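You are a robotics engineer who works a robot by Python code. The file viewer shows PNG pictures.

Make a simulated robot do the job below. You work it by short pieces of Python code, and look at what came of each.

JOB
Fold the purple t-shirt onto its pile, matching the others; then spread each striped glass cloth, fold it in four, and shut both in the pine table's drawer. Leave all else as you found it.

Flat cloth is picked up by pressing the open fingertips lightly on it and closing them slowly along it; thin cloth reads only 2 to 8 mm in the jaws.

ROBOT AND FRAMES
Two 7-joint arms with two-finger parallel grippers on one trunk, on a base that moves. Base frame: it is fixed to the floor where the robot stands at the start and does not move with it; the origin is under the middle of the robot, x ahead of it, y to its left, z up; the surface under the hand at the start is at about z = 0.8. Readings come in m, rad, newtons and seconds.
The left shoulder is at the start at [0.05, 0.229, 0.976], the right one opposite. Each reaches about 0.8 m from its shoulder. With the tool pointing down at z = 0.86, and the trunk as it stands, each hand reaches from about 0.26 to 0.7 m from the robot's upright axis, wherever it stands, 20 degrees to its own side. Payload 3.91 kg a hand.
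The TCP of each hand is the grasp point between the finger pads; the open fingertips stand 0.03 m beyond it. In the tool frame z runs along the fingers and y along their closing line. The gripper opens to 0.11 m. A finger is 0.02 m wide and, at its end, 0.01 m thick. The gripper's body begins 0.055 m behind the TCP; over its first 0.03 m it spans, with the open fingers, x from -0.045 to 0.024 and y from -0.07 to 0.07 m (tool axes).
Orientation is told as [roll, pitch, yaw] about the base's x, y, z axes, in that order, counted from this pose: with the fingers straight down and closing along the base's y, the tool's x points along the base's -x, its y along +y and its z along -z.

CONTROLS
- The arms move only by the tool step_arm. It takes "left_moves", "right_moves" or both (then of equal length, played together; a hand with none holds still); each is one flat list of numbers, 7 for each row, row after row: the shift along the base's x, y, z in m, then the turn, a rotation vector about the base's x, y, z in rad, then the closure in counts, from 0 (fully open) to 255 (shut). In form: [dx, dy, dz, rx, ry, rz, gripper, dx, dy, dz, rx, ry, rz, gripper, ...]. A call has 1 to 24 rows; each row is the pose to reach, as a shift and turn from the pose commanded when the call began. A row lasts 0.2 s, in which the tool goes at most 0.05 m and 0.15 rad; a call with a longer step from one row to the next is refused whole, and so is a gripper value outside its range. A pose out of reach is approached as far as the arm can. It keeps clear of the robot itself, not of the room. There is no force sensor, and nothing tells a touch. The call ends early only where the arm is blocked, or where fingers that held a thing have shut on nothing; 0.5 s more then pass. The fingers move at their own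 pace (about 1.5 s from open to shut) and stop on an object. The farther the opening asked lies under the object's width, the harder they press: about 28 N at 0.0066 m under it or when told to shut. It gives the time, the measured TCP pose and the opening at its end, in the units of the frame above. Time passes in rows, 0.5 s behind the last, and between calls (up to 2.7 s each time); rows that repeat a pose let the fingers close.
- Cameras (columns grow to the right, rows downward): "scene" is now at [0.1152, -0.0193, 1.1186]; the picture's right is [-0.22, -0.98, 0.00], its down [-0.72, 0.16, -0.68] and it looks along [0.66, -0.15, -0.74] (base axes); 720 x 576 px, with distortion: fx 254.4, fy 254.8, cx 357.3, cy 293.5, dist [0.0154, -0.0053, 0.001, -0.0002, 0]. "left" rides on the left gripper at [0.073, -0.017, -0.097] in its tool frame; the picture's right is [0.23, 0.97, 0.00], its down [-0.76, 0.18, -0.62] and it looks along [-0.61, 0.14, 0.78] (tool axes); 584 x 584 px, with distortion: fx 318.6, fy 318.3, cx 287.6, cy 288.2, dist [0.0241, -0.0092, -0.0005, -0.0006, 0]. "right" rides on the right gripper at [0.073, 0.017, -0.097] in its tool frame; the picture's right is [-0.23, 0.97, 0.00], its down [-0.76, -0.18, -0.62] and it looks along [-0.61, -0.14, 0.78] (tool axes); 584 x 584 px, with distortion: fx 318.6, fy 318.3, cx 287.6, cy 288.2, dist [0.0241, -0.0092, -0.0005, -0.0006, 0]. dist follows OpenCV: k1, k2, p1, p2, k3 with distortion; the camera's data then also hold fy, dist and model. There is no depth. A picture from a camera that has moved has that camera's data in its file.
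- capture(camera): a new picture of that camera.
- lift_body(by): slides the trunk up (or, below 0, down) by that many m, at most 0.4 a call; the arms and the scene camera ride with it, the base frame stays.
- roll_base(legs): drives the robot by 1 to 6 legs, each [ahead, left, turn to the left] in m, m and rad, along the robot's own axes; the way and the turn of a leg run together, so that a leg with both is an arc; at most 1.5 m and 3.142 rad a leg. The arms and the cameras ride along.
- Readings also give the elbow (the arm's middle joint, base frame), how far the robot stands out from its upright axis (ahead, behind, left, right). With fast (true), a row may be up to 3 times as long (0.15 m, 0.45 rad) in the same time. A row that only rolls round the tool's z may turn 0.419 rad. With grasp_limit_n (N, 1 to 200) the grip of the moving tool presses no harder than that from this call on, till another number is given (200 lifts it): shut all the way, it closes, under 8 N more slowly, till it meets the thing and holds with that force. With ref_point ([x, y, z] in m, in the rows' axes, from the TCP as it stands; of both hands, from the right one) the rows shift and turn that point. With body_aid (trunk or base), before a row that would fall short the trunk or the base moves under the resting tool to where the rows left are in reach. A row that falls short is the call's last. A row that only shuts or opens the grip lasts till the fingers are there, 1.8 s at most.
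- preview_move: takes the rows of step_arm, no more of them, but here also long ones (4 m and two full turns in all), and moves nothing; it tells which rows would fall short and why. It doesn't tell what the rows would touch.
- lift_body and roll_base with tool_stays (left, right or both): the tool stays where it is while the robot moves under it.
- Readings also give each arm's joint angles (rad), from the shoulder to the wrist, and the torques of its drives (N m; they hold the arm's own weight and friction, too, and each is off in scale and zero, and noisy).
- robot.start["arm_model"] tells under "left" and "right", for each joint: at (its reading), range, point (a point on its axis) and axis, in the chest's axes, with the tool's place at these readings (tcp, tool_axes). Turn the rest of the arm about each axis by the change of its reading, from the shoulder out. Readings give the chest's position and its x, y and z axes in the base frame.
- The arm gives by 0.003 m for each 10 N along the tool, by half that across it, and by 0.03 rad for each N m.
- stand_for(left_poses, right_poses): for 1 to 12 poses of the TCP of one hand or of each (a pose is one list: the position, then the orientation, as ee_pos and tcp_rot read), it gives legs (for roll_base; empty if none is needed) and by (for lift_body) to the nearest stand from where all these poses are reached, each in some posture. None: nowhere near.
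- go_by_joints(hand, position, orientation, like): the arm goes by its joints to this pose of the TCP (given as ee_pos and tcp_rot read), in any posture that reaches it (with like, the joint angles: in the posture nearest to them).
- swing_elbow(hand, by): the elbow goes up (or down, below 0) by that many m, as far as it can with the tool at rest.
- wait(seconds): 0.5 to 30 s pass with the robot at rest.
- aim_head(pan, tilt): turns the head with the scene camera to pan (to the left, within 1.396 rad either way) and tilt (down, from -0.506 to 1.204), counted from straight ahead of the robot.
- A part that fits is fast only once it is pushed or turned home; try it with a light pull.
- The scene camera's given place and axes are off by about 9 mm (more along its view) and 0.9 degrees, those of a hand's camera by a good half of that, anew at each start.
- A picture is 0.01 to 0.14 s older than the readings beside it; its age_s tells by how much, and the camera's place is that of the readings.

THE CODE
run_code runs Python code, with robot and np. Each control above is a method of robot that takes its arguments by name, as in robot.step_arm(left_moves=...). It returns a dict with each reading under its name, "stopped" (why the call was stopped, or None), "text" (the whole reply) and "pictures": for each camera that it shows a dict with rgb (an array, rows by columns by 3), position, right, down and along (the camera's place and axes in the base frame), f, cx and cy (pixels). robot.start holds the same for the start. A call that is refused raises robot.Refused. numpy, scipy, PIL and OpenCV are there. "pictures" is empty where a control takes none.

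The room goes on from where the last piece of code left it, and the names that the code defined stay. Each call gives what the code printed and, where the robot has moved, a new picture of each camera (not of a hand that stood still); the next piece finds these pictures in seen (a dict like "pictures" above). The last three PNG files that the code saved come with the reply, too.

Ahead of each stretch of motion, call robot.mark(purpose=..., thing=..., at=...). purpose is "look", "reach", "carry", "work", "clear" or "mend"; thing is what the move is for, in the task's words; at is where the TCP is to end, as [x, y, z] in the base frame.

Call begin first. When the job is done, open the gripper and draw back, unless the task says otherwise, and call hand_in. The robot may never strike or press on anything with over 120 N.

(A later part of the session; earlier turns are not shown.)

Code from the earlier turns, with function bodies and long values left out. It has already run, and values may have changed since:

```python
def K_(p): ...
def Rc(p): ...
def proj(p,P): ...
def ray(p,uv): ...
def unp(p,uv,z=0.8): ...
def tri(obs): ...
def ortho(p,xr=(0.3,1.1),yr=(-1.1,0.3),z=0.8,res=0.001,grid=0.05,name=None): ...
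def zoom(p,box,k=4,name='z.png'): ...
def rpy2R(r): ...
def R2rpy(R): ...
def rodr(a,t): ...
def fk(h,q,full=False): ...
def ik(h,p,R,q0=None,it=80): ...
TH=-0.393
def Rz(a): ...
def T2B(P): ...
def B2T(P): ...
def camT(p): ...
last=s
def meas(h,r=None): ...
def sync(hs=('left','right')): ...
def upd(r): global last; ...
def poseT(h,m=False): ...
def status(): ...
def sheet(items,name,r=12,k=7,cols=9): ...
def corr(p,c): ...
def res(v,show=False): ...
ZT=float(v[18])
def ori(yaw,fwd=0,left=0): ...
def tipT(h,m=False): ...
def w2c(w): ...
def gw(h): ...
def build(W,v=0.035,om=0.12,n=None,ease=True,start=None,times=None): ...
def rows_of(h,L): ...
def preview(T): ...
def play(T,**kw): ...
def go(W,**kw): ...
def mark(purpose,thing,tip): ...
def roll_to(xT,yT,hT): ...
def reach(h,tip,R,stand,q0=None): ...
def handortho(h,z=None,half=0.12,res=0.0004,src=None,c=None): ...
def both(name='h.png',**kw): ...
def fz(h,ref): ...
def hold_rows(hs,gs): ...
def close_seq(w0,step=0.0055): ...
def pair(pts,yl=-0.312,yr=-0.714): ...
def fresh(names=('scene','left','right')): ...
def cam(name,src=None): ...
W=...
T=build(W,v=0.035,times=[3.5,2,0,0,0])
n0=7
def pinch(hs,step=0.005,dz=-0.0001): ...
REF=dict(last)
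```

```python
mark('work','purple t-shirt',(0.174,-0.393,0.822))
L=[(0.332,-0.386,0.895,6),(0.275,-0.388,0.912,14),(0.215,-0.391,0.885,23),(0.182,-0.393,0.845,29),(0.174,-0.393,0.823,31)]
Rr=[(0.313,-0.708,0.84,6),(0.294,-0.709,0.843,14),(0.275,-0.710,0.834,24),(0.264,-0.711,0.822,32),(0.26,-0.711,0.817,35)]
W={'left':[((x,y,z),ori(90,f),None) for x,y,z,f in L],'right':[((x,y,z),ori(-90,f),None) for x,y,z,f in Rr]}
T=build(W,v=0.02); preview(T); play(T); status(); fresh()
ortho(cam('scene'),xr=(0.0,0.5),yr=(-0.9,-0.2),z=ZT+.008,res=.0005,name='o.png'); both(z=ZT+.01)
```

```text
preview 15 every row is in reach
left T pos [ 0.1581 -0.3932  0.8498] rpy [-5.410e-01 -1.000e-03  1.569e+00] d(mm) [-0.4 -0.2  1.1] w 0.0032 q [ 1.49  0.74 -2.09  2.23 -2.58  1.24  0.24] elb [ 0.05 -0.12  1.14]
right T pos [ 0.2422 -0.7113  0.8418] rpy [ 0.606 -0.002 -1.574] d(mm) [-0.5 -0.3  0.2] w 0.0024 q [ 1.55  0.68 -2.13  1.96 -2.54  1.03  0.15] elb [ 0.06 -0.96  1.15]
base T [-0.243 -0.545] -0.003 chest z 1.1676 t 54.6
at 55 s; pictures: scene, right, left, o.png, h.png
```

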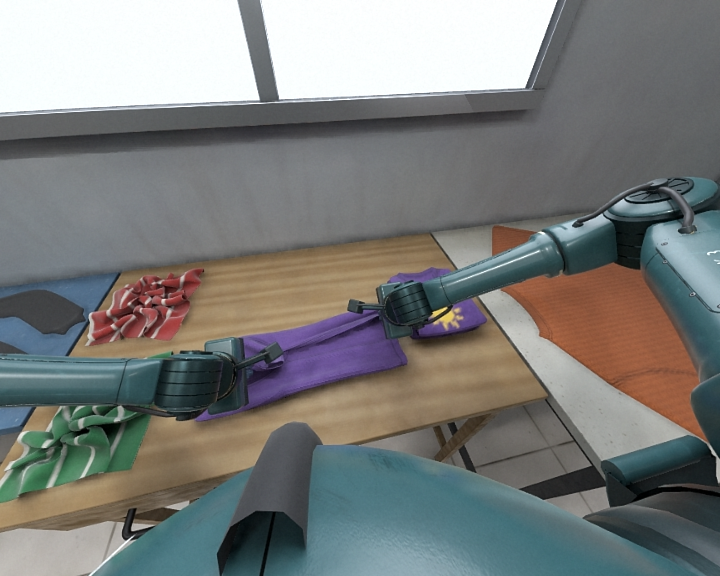

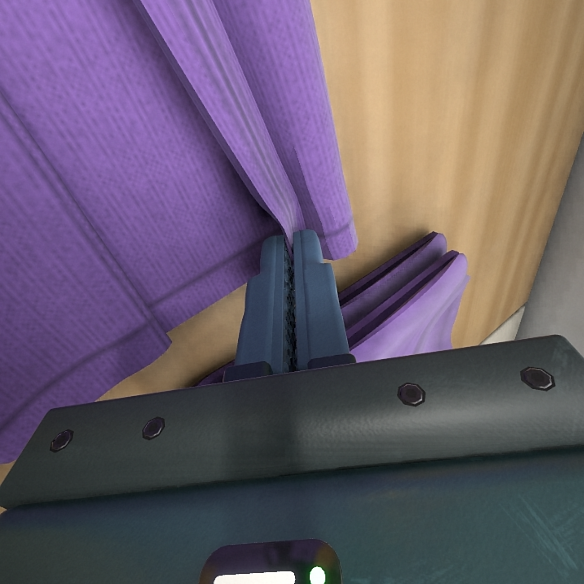

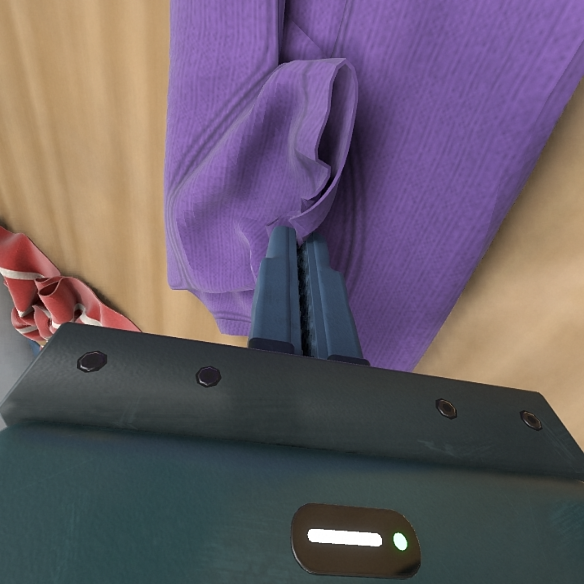

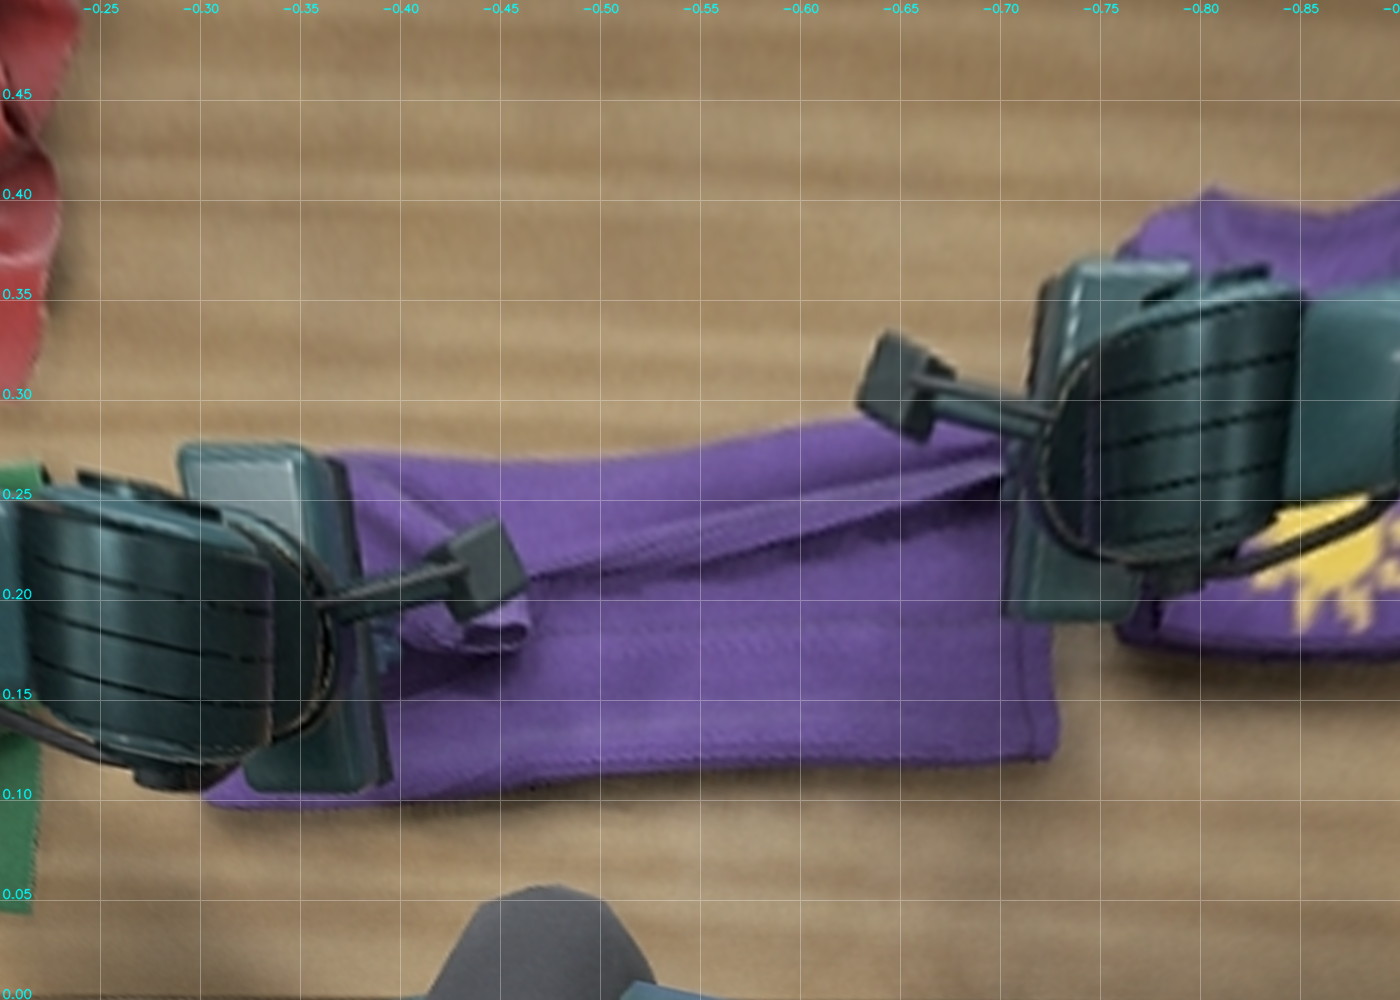

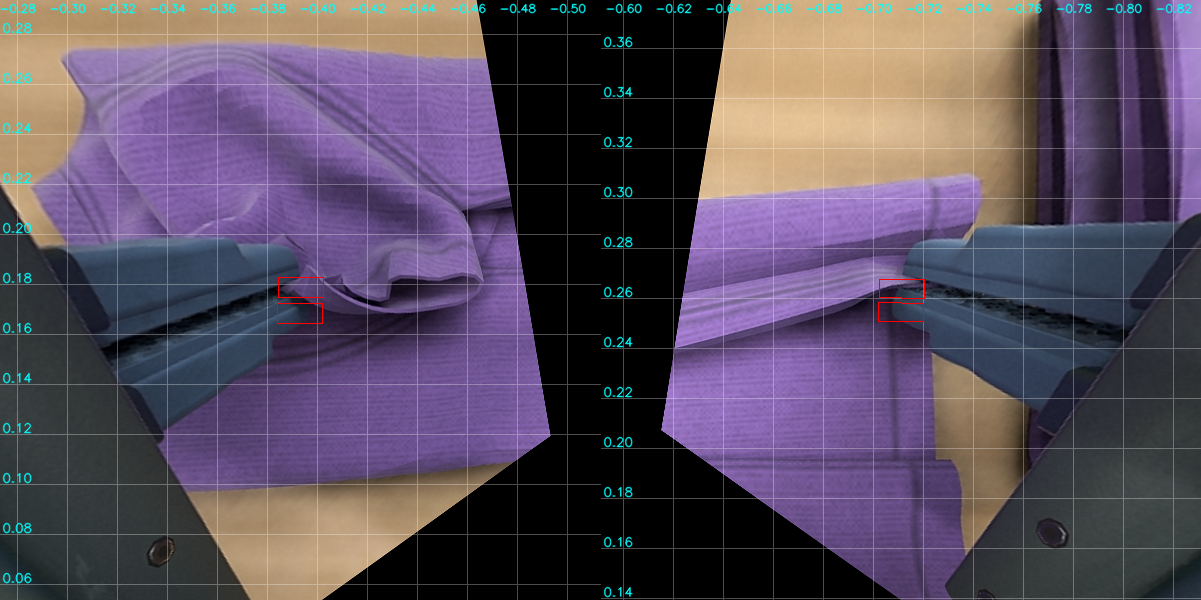

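```python
go({'left':[((0.166,-0.393,0.823),None,None)],'right':[((0.249,-0.711,0.816),None,None)]},n=2)
mark('clear','purple t-shirt',(0.13,-0.39,0.88))
W={'left':[((0.163,-0.393,0.828),None,0.022),((0.14,-0.392,0.845),ori(90,26),0.028),((0.15,-0.37,0.92),ori(105,12),0.035)],
   'right':[((0.246,-0.711,0.821),None,0.022),((0.222,-0.711,0.838),ori(-90,32),0.028),((0.17,-0.74,0.92),ori(-70,18),0.035)]}
T=build(W,v=0.03,times=[3.5,2,0]); play(T); status(); fresh()
ortho(cam('scene'),xr=(0.0,0.5),yr=(-0.9,-0.2),z=ZT+.008,res=.0005,name='o.png'); both(z=ZT+.008,half=0.15,res=0.0005)
```

```text
left T pos [ 0.1434 -0.3703  0.9494] rpy [-0.199  0.054  1.829] d(mm) [-0.3 -0.3  0.1] w 0.0348 q [ 1.76  0.88 -1.9   2.24 -1.8   1.31  0.09] elb [ 0.02 -0.09  1.2 ]
right T pos [ 0.1601 -0.7402  0.9493] rpy [ 0.299 -0.108 -1.237] d(mm) [-0.6 -0.2  0.8] w 0.0344 q [ 1.98  0.88 -2.17  2.26 -1.88  1.13 -0.49] elb [ 0.01 -1.    1.24]
base T [-0.243 -0.545] -0.003 chest z 1.167 t 59.6
at 60 s; pictures: scene, right, left, o.png, h.png
```

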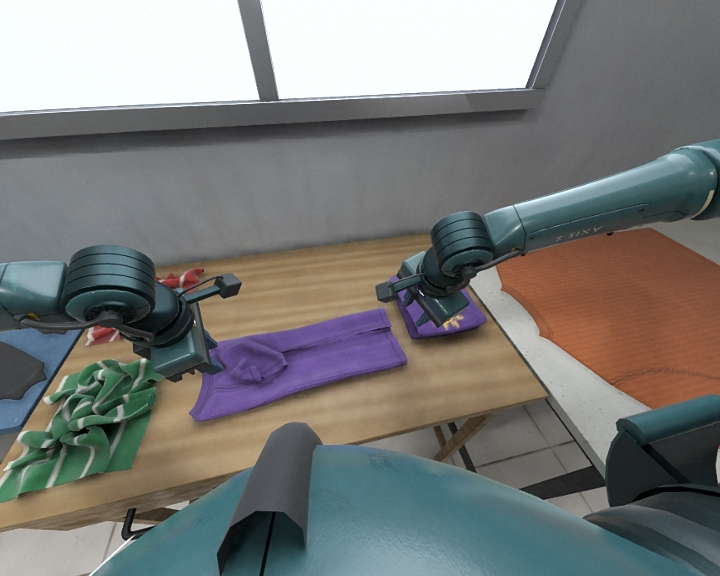

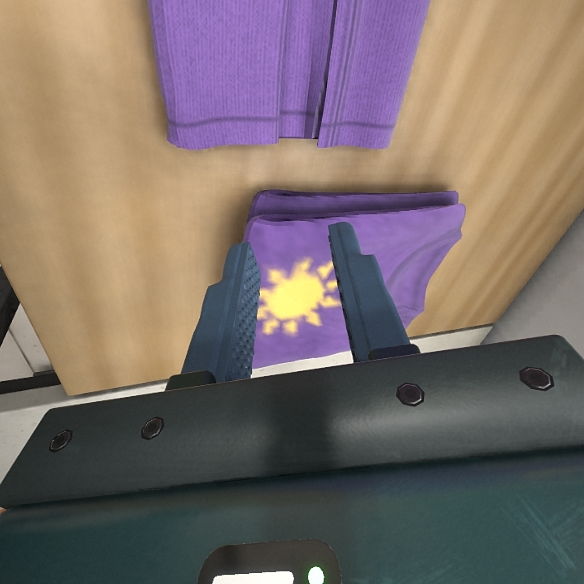

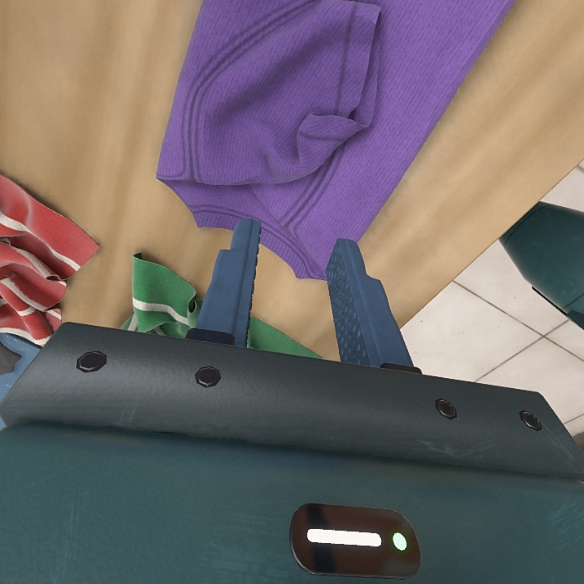

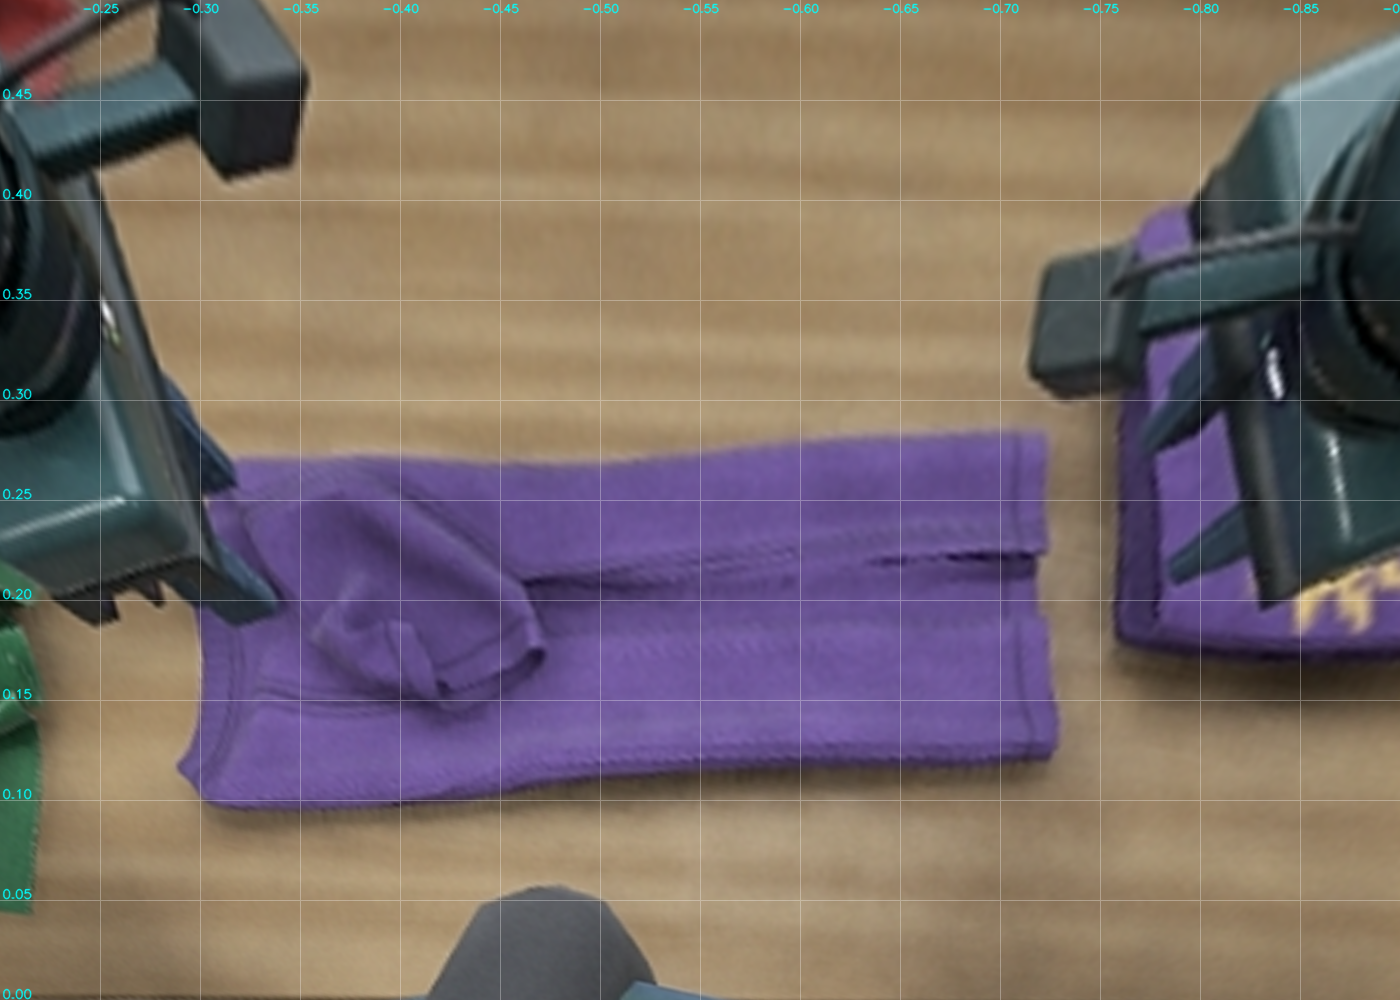

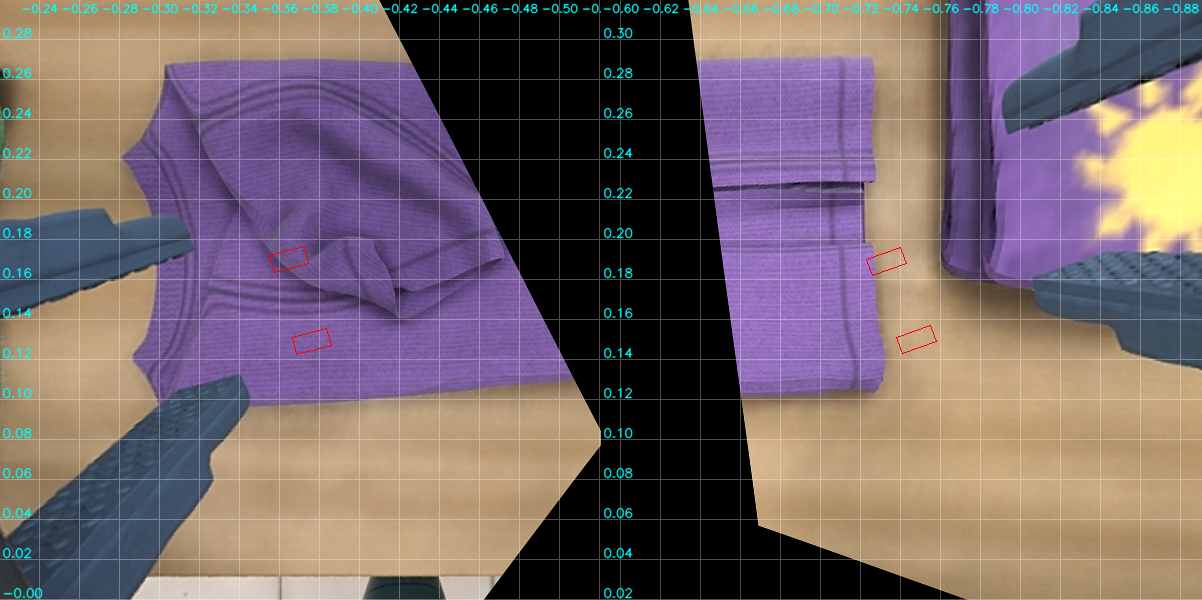

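```python
def stand_now():
    c=B2T(last['chest position']); ax=last['chest axes'][0]; return (c[0],c[1],np.arctan2(ax[1],ax[0])-TH,c[2])
def ikbest(h,tip,R,st,q0=None):
    best=None
    for k in range(6):
        qq=np.array(last[h+'_joint angles'] if q0 is None else q0)+(np.random.randn(7)*0.25 if k else 0)
        q,e=reach(h,tip,R,st,qq)
        if best is None or e<best[1]: best=(q,e)
        if e<1e-3: break
    return best
print(stand_now())
POS=[('L hem','left',(0.264,-0.722,0.803),ori(180,0)),('L hem lean','left',(0.264,-0.722,0.803),ori(180,10)),('R hem','right',(0.146,-0.725,0.803),ori(0,18)),
 ('L end','left',(0.245,-0.32,0.82),ori(180,0,-25)),('R end','right',(0.125,-0.32,0.82),ori(0,15,-25)),('R end0','right',(0.125,-0.32,0.82),ori(0,15,0)),('R end drag','right',(0.125,-0.42,0.82),ori(0,15,-25)),
 ('L fold','left',(0.25,-0.51,0.803),ori(180,0,20)),('L fold d','left',(0.25,-0.61,0.803),ori(180,0,20)),
 ('L pile hi','left',(0.37,-0.79,1.05),ori(270,35)),('L pile','left',(0.18,-0.79,0.85),ori(270,30)),('R pile','right',(0.18,-0.91,0.85),ori(90,30))]
for st in [(-0.243,-0.545,0,1.167),(-0.243,-0.55,-0.17,1.167),(-0.243,-0.60,0,1.167),(-0.243,-0.45,0,1.167),(-0.243,-0.5,0.15,1.167),(-0.243,-0.62,-0.25,1.167)]:
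    print(st,[(n,round(ikbest(h,t,R,st)[1],3)) for n,h,t,R in POS if ikbest(h,t,R,st)[1]>0.002])
```

```text
(np.float64(-0.24016178299538235), np.float64(-0.5453476395735833), np.float64(-0.0026603903702376863), np.float64(1.167))
(-0.243, -0.545, 0, 1.167) [('L hem', np.float64(0.043)), ('L hem lean', np.float64(0.028)), ('R end', np.float64(0.146)), ('R end0', np.float64(0.043)), ('R end drag', np.float64(0.015)), ('L fold d', np.float64(0.004)), ('L pile hi', np.float64(0.099)), ('L pile', np.float64(0.042))]
(-0.243, -0.55, -0.17, 1.167) [('R end', np.float64(0.209)), ('R end0', np.float64(0.137)), ('R end drag', np.float64(0.088)), ('L pile hi', np.float64(0.02))]
(-0.243, -0.6, 0, 1.167) [('R end', np.float64(0.199)), ('R end0', np.float64(0.106)), ('R end drag', np.float64(0.1)), ('L pile hi', np.float64(0.038))]
(-0.243, -0.45, 0, 1.167) [('L hem', np.float64(0.116)), ('L hem lean', np.float64(0.11)), ('R end', np.float64(0.02)), ('L fold d', np.float64(0.077)), ('L pile hi', np.float64(0.169)), ('L pile', np.float64(0.123)), ('R pile', np.float64(0.0))]
(-0.243, -0.5, 0.15, 1.167) [('L hem', np.float64(0.136)), ('L hem lean', np.float64(0.106)), ('R end', np.float64(0.035)), ('L fold', np.float64(0.007)), ('L fold d', np.float64(0.087)), ('L pile hi', np.float64(0.177)), ('L pile', np.float64(0.115))]
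(-0.243, -0.62, -0.25, 1.167) [('R end', np.float64(0.366)), ('R end0', np.float64(0.26)), ('R end drag', np.float64(0.177))]
at 60 s; pictures: none, as the robot has not moved
```

```python
for z in (0.05,0.15,0.25): print(z,[unp(cam('left'),uv,z).round(3) for uv in ((500,242),(540,202),(583,212),(583,322))])
print(last['stands out'])
def as_from(st,tip,R):
    # pose that, from the present stand, equals (tip,R) seen from stand st
    n=stand_now(); A=Rz(n[2]-st[2])
    return A@(np.array(tip)-[st[0],st[1],st[3]])+[n[0],n[1],n[3]],A@R
def preview_from(st,seq):
    T={}
    for h,L in seq.items():
        T[h]=[]
        for tip,R in L:
            t,R2=as_from(st,tip,R); T[h].append((t-0.03*R2[:,2],R2,200.))
    return preview(T)
A=(-0.243,-0.64,0,1.167); B=(-0.243,-0.42,0,1.167)
r=preview_from(A,{'left':[((0.27,-0.62,0.9),ori(170,0)),((0.264,-0.722,0.803),ori(180,0)),((0.255,-0.6,0.98),ori(180,0,-10))],'right':[((0.14,-0.76,0.9),ori(0,10)),((0.146,-0.725,0.803),ori(0,12)),((0.137,-0.6,0.98),ori(0,12,-10))]})
r=preview_from(B,{'left':[((0.27,-0.42,0.99),ori(170,0)),((0.25,-0.42,0.98),ori(180,0,-15)),((0.243,-0.32,0.82),ori(180,0,-28))],'right':[((0.13,-0.5,0.99),ori(0,10)),((0.13,-0.42,0.98),ori(0,12,-15)),((0.125,-0.32,0.82),ori(0,12,-28))]})
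```

```text
0.05 [array([-0.461, -0.301,  0.05 ]), array([-0.452, -0.442,  0.05 ]), array([-0.566, -0.479,  0.05 ]), array([-0.889, -0.234,  0.05 ])]
0.15 [array([-0.399, -0.315,  0.15 ]), array([-0.391, -0.442,  0.15 ]), array([-0.493, -0.475,  0.15 ]), array([-0.785, -0.254,  0.15 ])]
0.25 [array([-0.337, -0.328,  0.25 ]), array([-0.33 , -0.441,  0.25 ]), array([-0.421, -0.471,  0.25 ]), array([-0.68 , -0.274,  0.25 ])]
[0.44, 0.3, 0.52, 0.52]
preview 3 every row is in reach
preview 3 every row is in reach
at 60 s; pictures: scene
```

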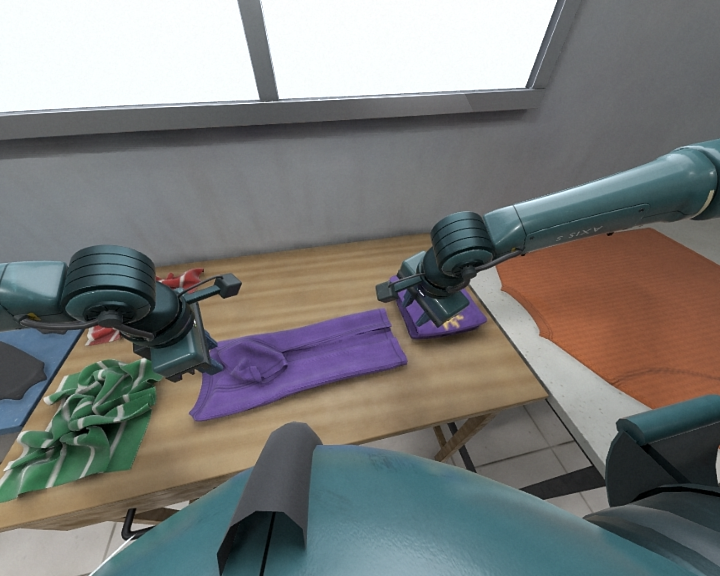

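```python
status()
mark('reach','purple t-shirt',(0.264,-0.712,0.825))
upd(robot.roll_base(legs=[roll_to(-0.243,-0.635,0)])); sync(); status()
W={'left':[((0.25,-0.58,0.90),ori(150,4,0),0.033),((0.264,-0.711,0.828),ori(180,0,5),0.032)],
   'right':[((0.145,-0.765,0.90),ori(-25,14,2),0.033),((0.146,-0.714,0.828),ori(0,12,5),0.032)]}
T=build(W,om=0.135); r=preview(T)
if 'every row' in r['text']: play(T)
status(); fresh(); both(z=ZT+.007)
```

```text
left T pos [ 0.1434 -0.3703  0.9494] rpy [-0.199  0.054  1.829] d(mm) [-0.3 -0.3  0.1] w 0.0348 q [ 1.76  0.88 -1.9   2.24 -1.8   1.31  0.09] elb [ 0.02 -0.09  1.2 ]
right T pos [ 0.1601 -0.7402  0.9493] rpy [ 0.299 -0.108 -1.237] d(mm) [-0.6 -0.2  0.8] w 0.0344 q [ 1.98  0.88 -2.17  2.26 -1.88  1.13 -0.49] elb [ 0.01 -1.    1.24]
base T [-0.243 -0.545] -0.003 chest z 1.167 t 59.6
left T pos [ 0.1401 -0.4578  0.9498] rpy [-0.199  0.053  1.831] d(mm) [0. 0. 0.] w 0.0348 q [ 1.76  0.88 -1.9   2.24 -1.8   1.31  0.09] elb [ 0.02 -0.18  1.2 ]
right T pos [ 0.1582 -0.8275  0.9488] rpy [ 0.299 -0.108 -1.237] d(mm) [0. 0. 0.] w 0.0344 q [ 1.98  0.88 -2.17  2.26 -1.89  1.13 -0.48] elb [ 0.01 -1.09  1.24]
base T [-0.246 -0.635] 0.003 chest z 1.1668 t 61.4
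preview 12 every row is in reach
left T pos [ 0.2633 -0.7132  0.8576] rpy [-0.091  0.     3.137] d(mm) [-0.7  0.4 -0.3] w 0.032 q [ 1.43 -0.21 -1.81  0.84 -1.58  1.4   1.06] elb [ 0.1  -0.49  1.12]
right T pos [ 0.1393 -0.7167  0.8575] rpy [ 0.087 -0.208 -0.005] d(mm) [-0.5 -0.1  0.3] w 0.0316 q [ 1.77  0.44 -2.24  2.08 -1.96  0.92 -1.38] elb [ 0.09 -0.98  1.21]
base T [-0.246 -0.636] 0.003 chest z 1.1661 t 64.2
at 64 s; pictures: scene, right, left, h.png
```

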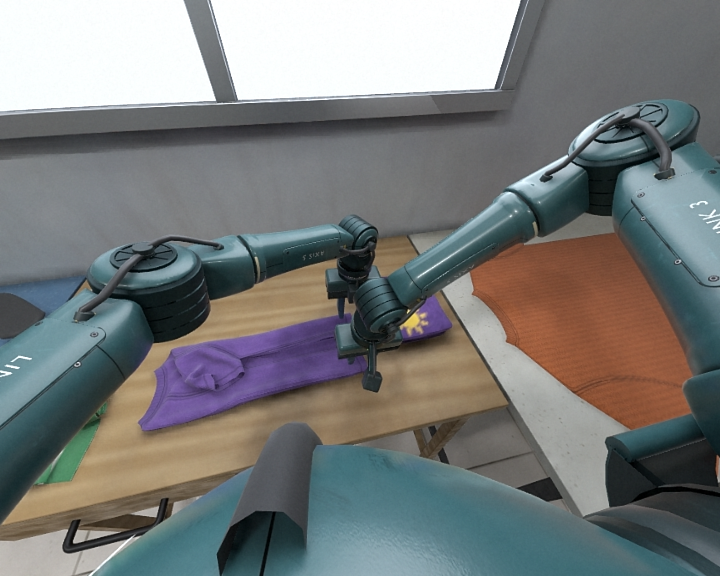

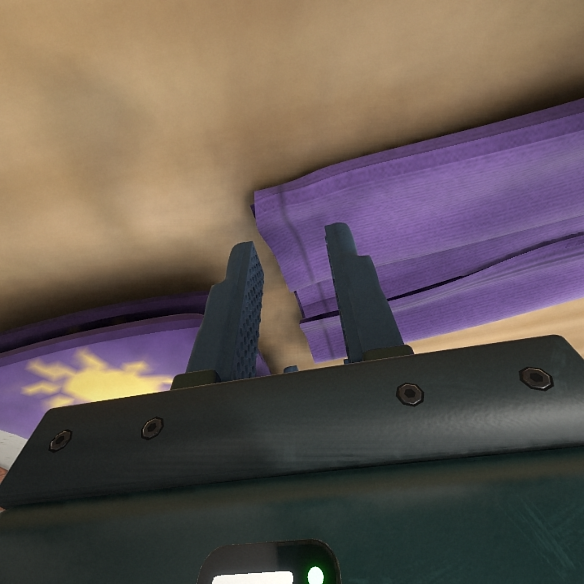

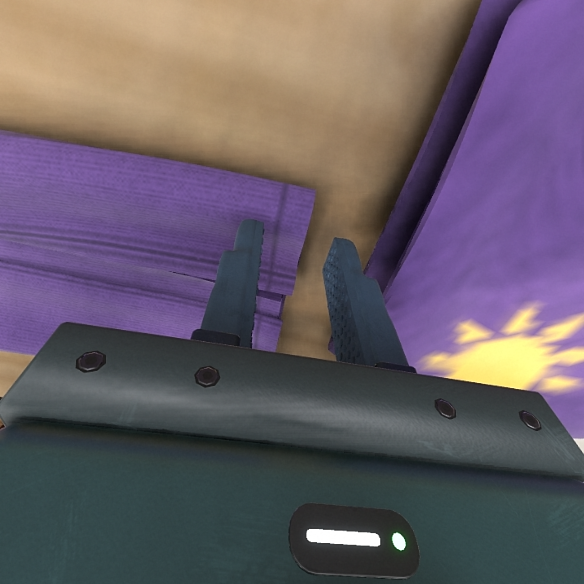

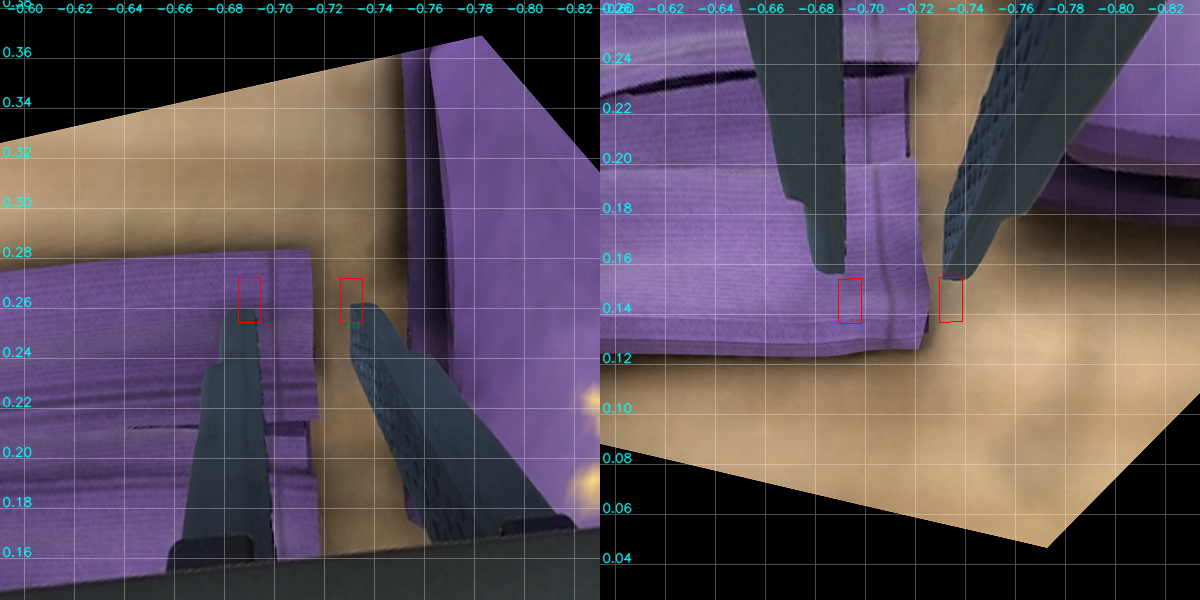

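```python
REF=dict(last)
go({'left':[((0.262,-0.702,0.814),None,None),((0.262,-0.702,0.8),None,None)],'right':[((0.146,-0.711,0.816),None,None),((0.146,-0.711,0.803),None,None)]},v=0.012); status()
print(fz('left',REF),fz('right',REF)); fresh(); both(z=ZT+.007)
```

```text
left T pos [ 0.262  -0.7046  0.831 ] rpy [-8.900e-02  3.000e-03 -3.139e+00] d(mm) [-0.   0.   1.1] w 0.032 q [ 1.39 -0.2  -1.86  0.83 -1.58  1.34  1.06] elb [ 0.1  -0.48  1.11]
right T pos [ 0.1394 -0.7132  0.8376] rpy [ 0.086 -0.213 -0.008] d(mm) [-0.3  0.4  5.4] w 0.0316 q [ 1.68  0.44 -2.2   2.04 -2.04  0.95 -1.37] elb [ 0.09 -0.98  1.19]
base T [-0.246 -0.636] 0.003 chest z 1.1681 t 65.6
[1.2 0.8 2. ] [-1.4 -3.4 13.4]
at 66 s; pictures: scene, right, left, h.png
```

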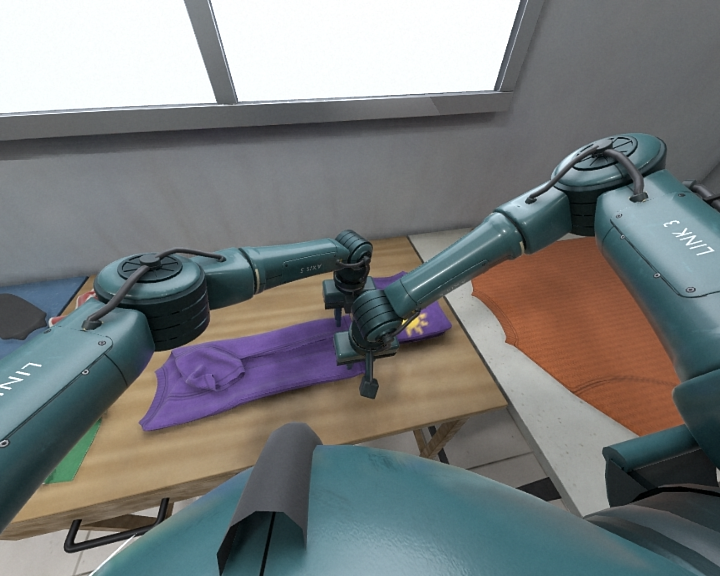

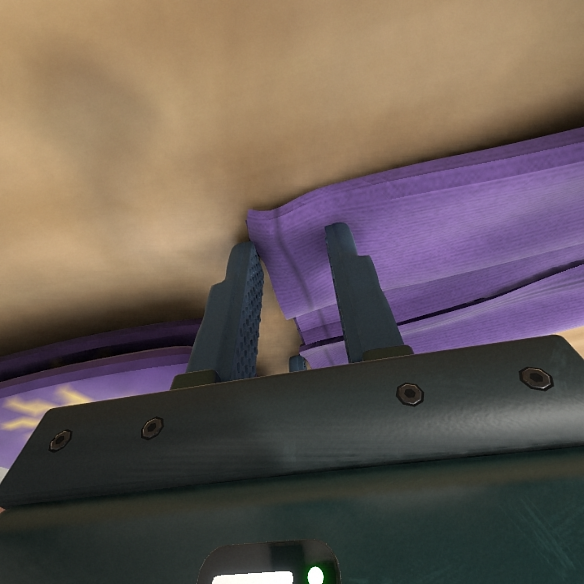

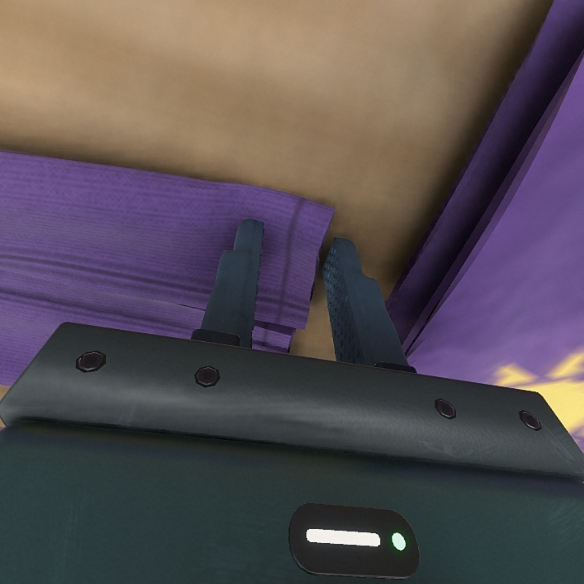

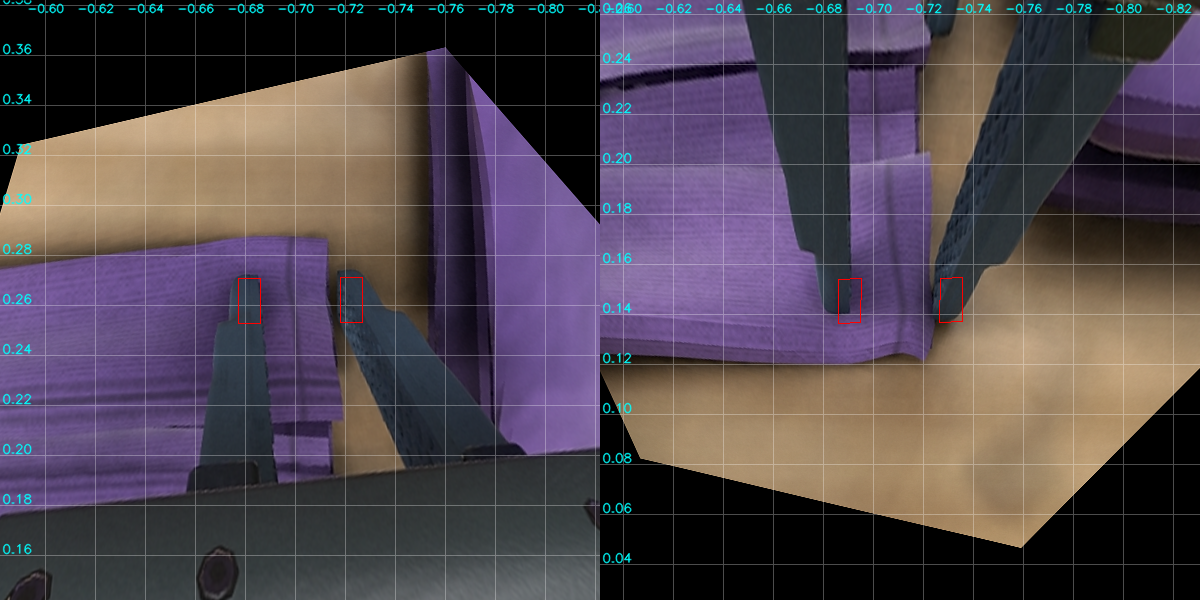

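```python
mark('work','purple t-shirt',(0.258,-0.69,0.86))
go({'left':[((0.262,-0.702,0.7995),None,None)],'right':[((0.146,-0.711,0.806),None,None)]},n=1)
pinch(('left','right'),step=0.0065); status()
if min(last['left_grip_width'],last['right_grip_width'])>0.002:
    go({'left':[((0.262,-0.70,0.825),None,None),((0.261,-0.685,0.875),ori(180,0,0),None)],'right':[((0.146,-0.709,0.83),None,None),((0.144,-0.693,0.88),ori(0,12,0),None)]},v=0.02); status()
```

```text
left T pos [ 0.2621 -0.7045  0.8333] rpy [-8.50e-02  3.00e-03  3.14e+00] d(mm) [0.1 0.1 4.2] w 0.0056 q [ 1.4  -0.19 -1.86  0.84 -1.58  1.34  1.06] elb [ 0.1  -0.48  1.11]
right T pos [ 0.1398 -0.7125  0.8384] rpy [ 0.094 -0.213 -0.006] d(mm) [0.  1.1 3.5] w 0.0084 q [ 1.68  0.45 -2.2   2.04 -2.04  0.94 -1.37] elb [ 0.09 -0.98  1.19]
base T [-0.246 -0.636] 0.003 chest z 1.1676 t 72.4
left T pos [ 0.2615 -0.6845  0.9055] rpy [ 2.00e-03 -2.00e-03  3.14e+00] d(mm) [0.5 0.5 0.5] w 0.0048 q [ 1.53 -0.01 -1.76  1.12 -1.52  1.38  1.12] elb [ 0.12 -0.43  1.15]
right T pos [ 0.1377 -0.6933  0.9095] rpy [ 0.    -0.211  0.002] d(mm) [-0.1 -0.3  0.2] w 0.008 q [ 1.83  0.38 -2.09  2.08 -1.79  1.12 -1.4 ] elb [ 0.09 -0.96  1.23]
base T [-0.246 -0.636] 0.003 chest z 1.1677 t 74.1
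at 74 s; pictures: scene, right, left
```

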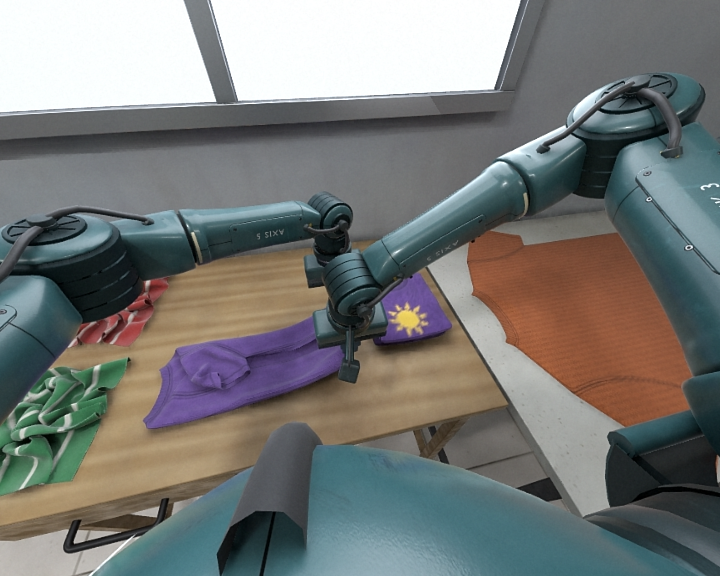

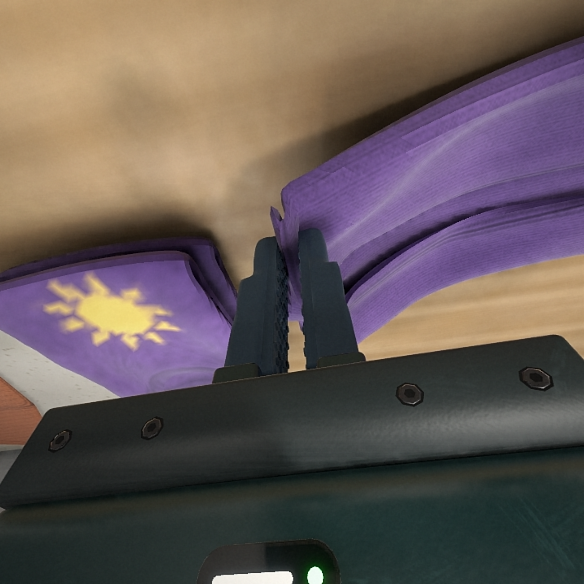

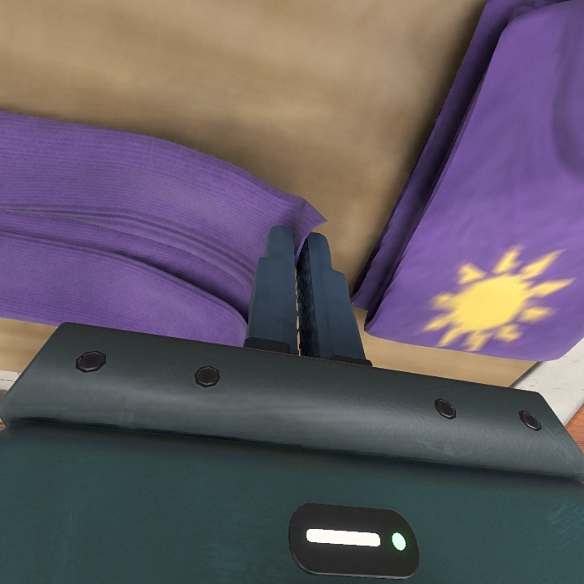

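```python
mark('work','purple t-shirt',(0.25,-0.415,0.955))
T=build({'left':[((0.258,-0.66,0.92),ori(180,0,-5),None),((0.253,-0.62,0.955),ori(180,0,-10),None)],'right':[((0.141,-0.667,0.925),ori(0,12,-5),None),((0.136,-0.626,0.96),ori(0,12,-10),None)]},v=0.025)
play(T)
upd(robot.roll_base(legs=[roll_to(-0.246,-0.43,0)])); sync(); status(); fresh()
ortho(cam('scene'),xr=(0.0,0.5),yr=(-0.85,-0.15),z=ZT+.008,res=.0005,name='o.png'); both(z=ZT+.007,half=0.16,res=.0005)
```

```text
left T pos [ 0.2511 -0.4135  0.9847] rpy [ 1.71e-01 -2.00e-03  3.14e+00] d(mm) [0. 0. 0.] w 0.0048 q [ 1.63  0.34 -1.64  1.46 -1.44  1.38  1.12] elb [ 0.1  -0.12  1.18]
right T pos [ 0.1274 -0.4194  0.9887] rpy [-0.174 -0.21   0.018] d(mm) [0. 0. 0.] w 0.008 q [ 1.95  0.09 -1.9   1.87 -1.47  1.39 -1.42] elb [ 0.1  -0.67  1.28]
base T [-0.246 -0.43 ] -0.003 chest z 1.1678 t 78.0
at 78 s; pictures: scene, right, left, o.png, h.png
```

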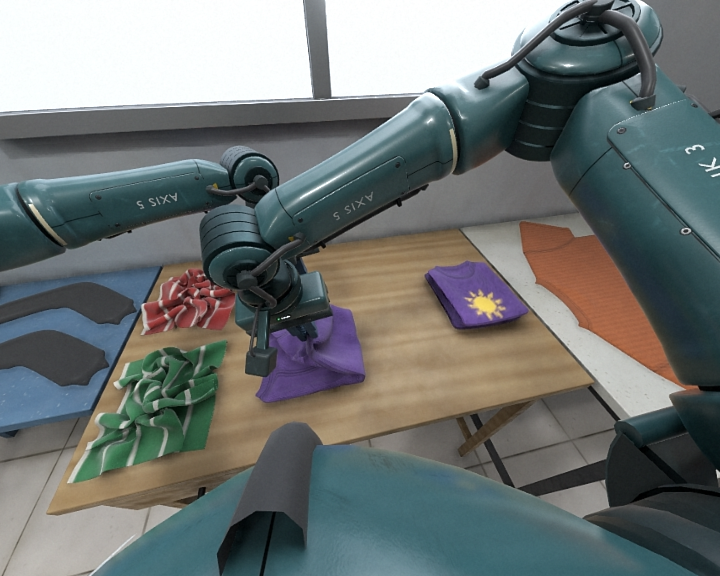

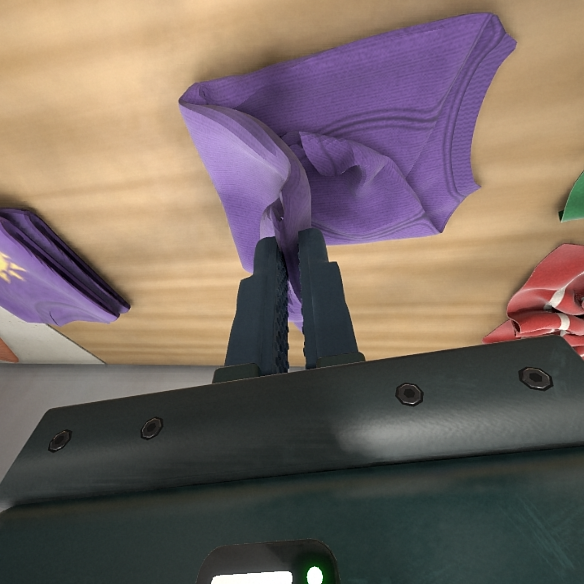

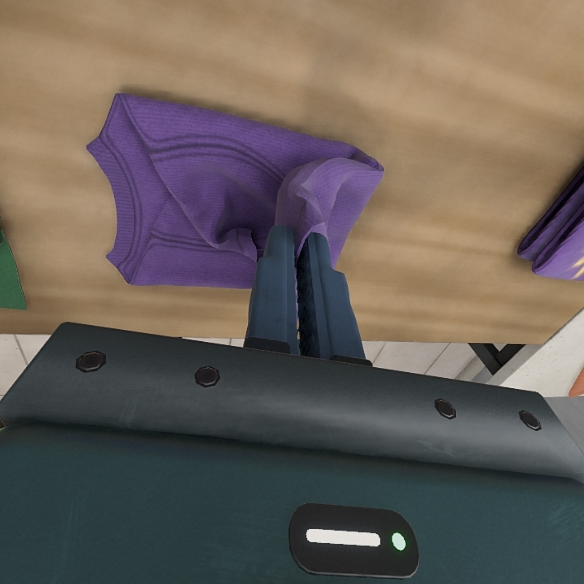

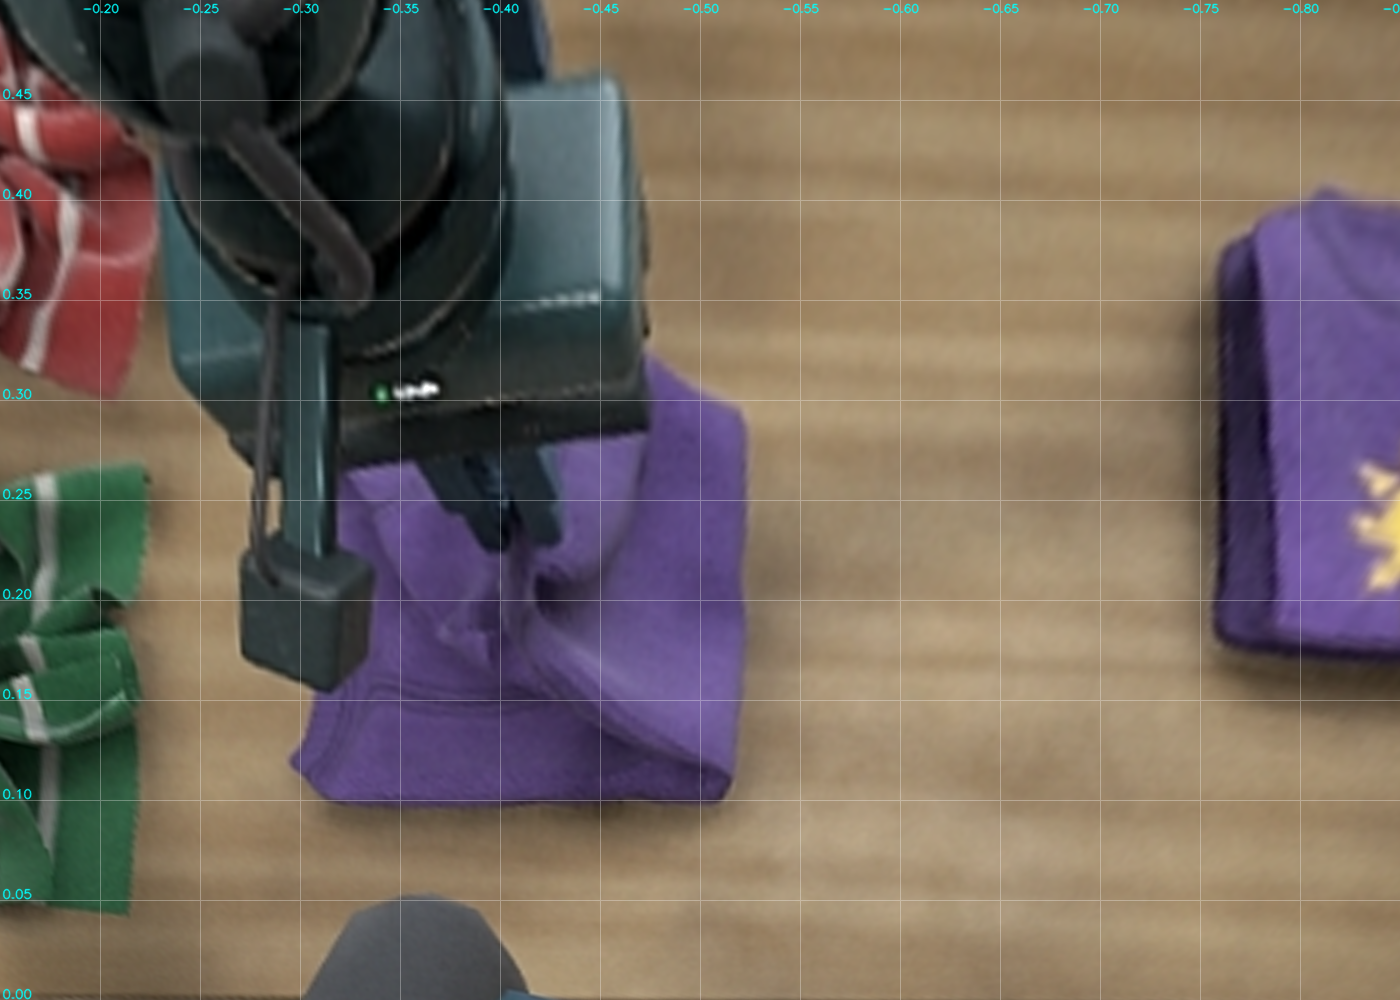

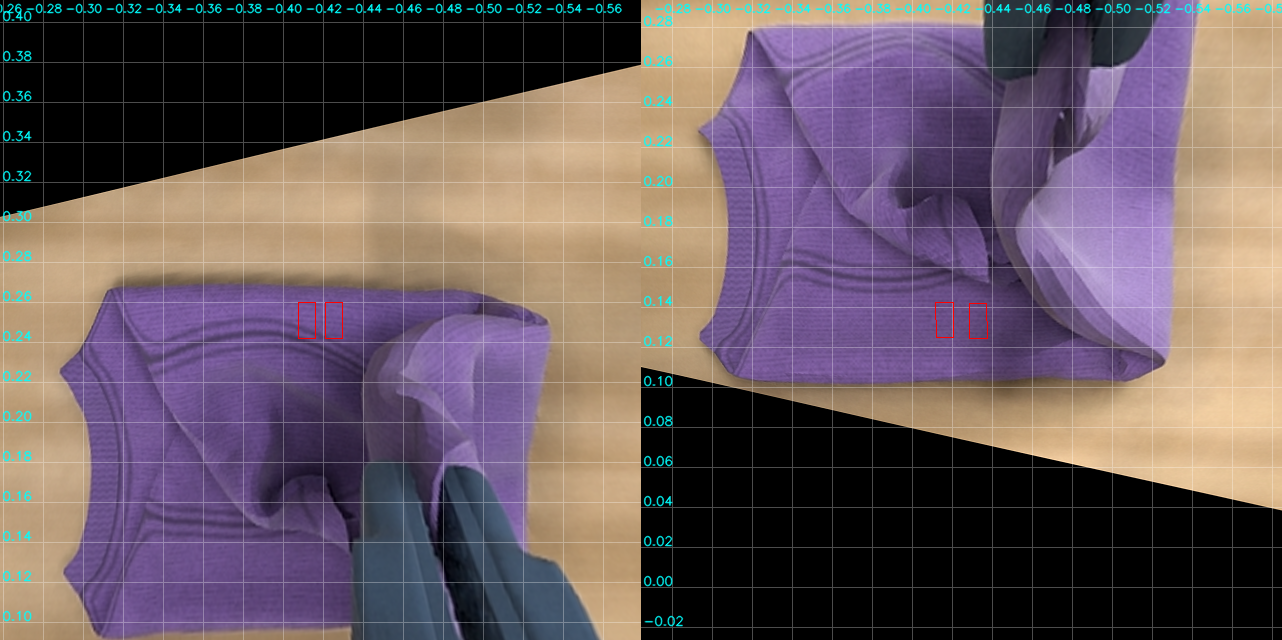

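```python
mark('work','purple t-shirt',(0.243,-0.333,0.825))
path=[(-0.38,0.938,-16),(-0.348,0.893,-23),(-0.335,0.85,-28),(-0.333,0.826,-30)]
W={'left':[((xl,y+.002,z-.002),ori(180,0,f),None) for (y,z,f),xl in zip(path,(0.248,0.245,0.244,0.244))],
   'right':[((xr,y-.003,z+.002),ori(0,12,f),None) for (y,z,f),xr in zip(path,(0.131,0.129,0.127,0.127))]}
T=build(W,v=0.02); r=preview(T)
if 'every row' in r['text']: play(T)
status(); fresh()
ortho(cam('scene'),xr=(0.0,0.4),yr=(-0.65,-0.15),z=ZT+.015,res=.0005,name='o.png'); both(z=ZT+.015,half=0.16,res=.0005,c=(0.185,-0.40))
```

```text
preview 11 every row is in reach
left T pos [ 0.2438 -0.3175  0.8503] rpy [ 0.526  0.    -3.141] d(mm) [-0.2 -1.5  0.3] w 0.0048 q [ 1.25  0.72 -1.6   1.55 -1.4   0.95  0.69] elb [ 0.04 -0.01  1.09]
right T pos [ 0.1205 -0.3218  0.8541] rpy [-0.527 -0.204  0.051] d(mm) [-0.5 -0.7  0.7] w 0.0076 q [ 1.26 -0.41 -1.79  1.13 -1.99  1.89 -1.56] elb [ 0.07 -0.52  1.08]
base T [-0.247 -0.431] -0.006 chest z 1.1685 t 80.6
at 81 s; pictures: scene, right, left, o.png, h.png
```

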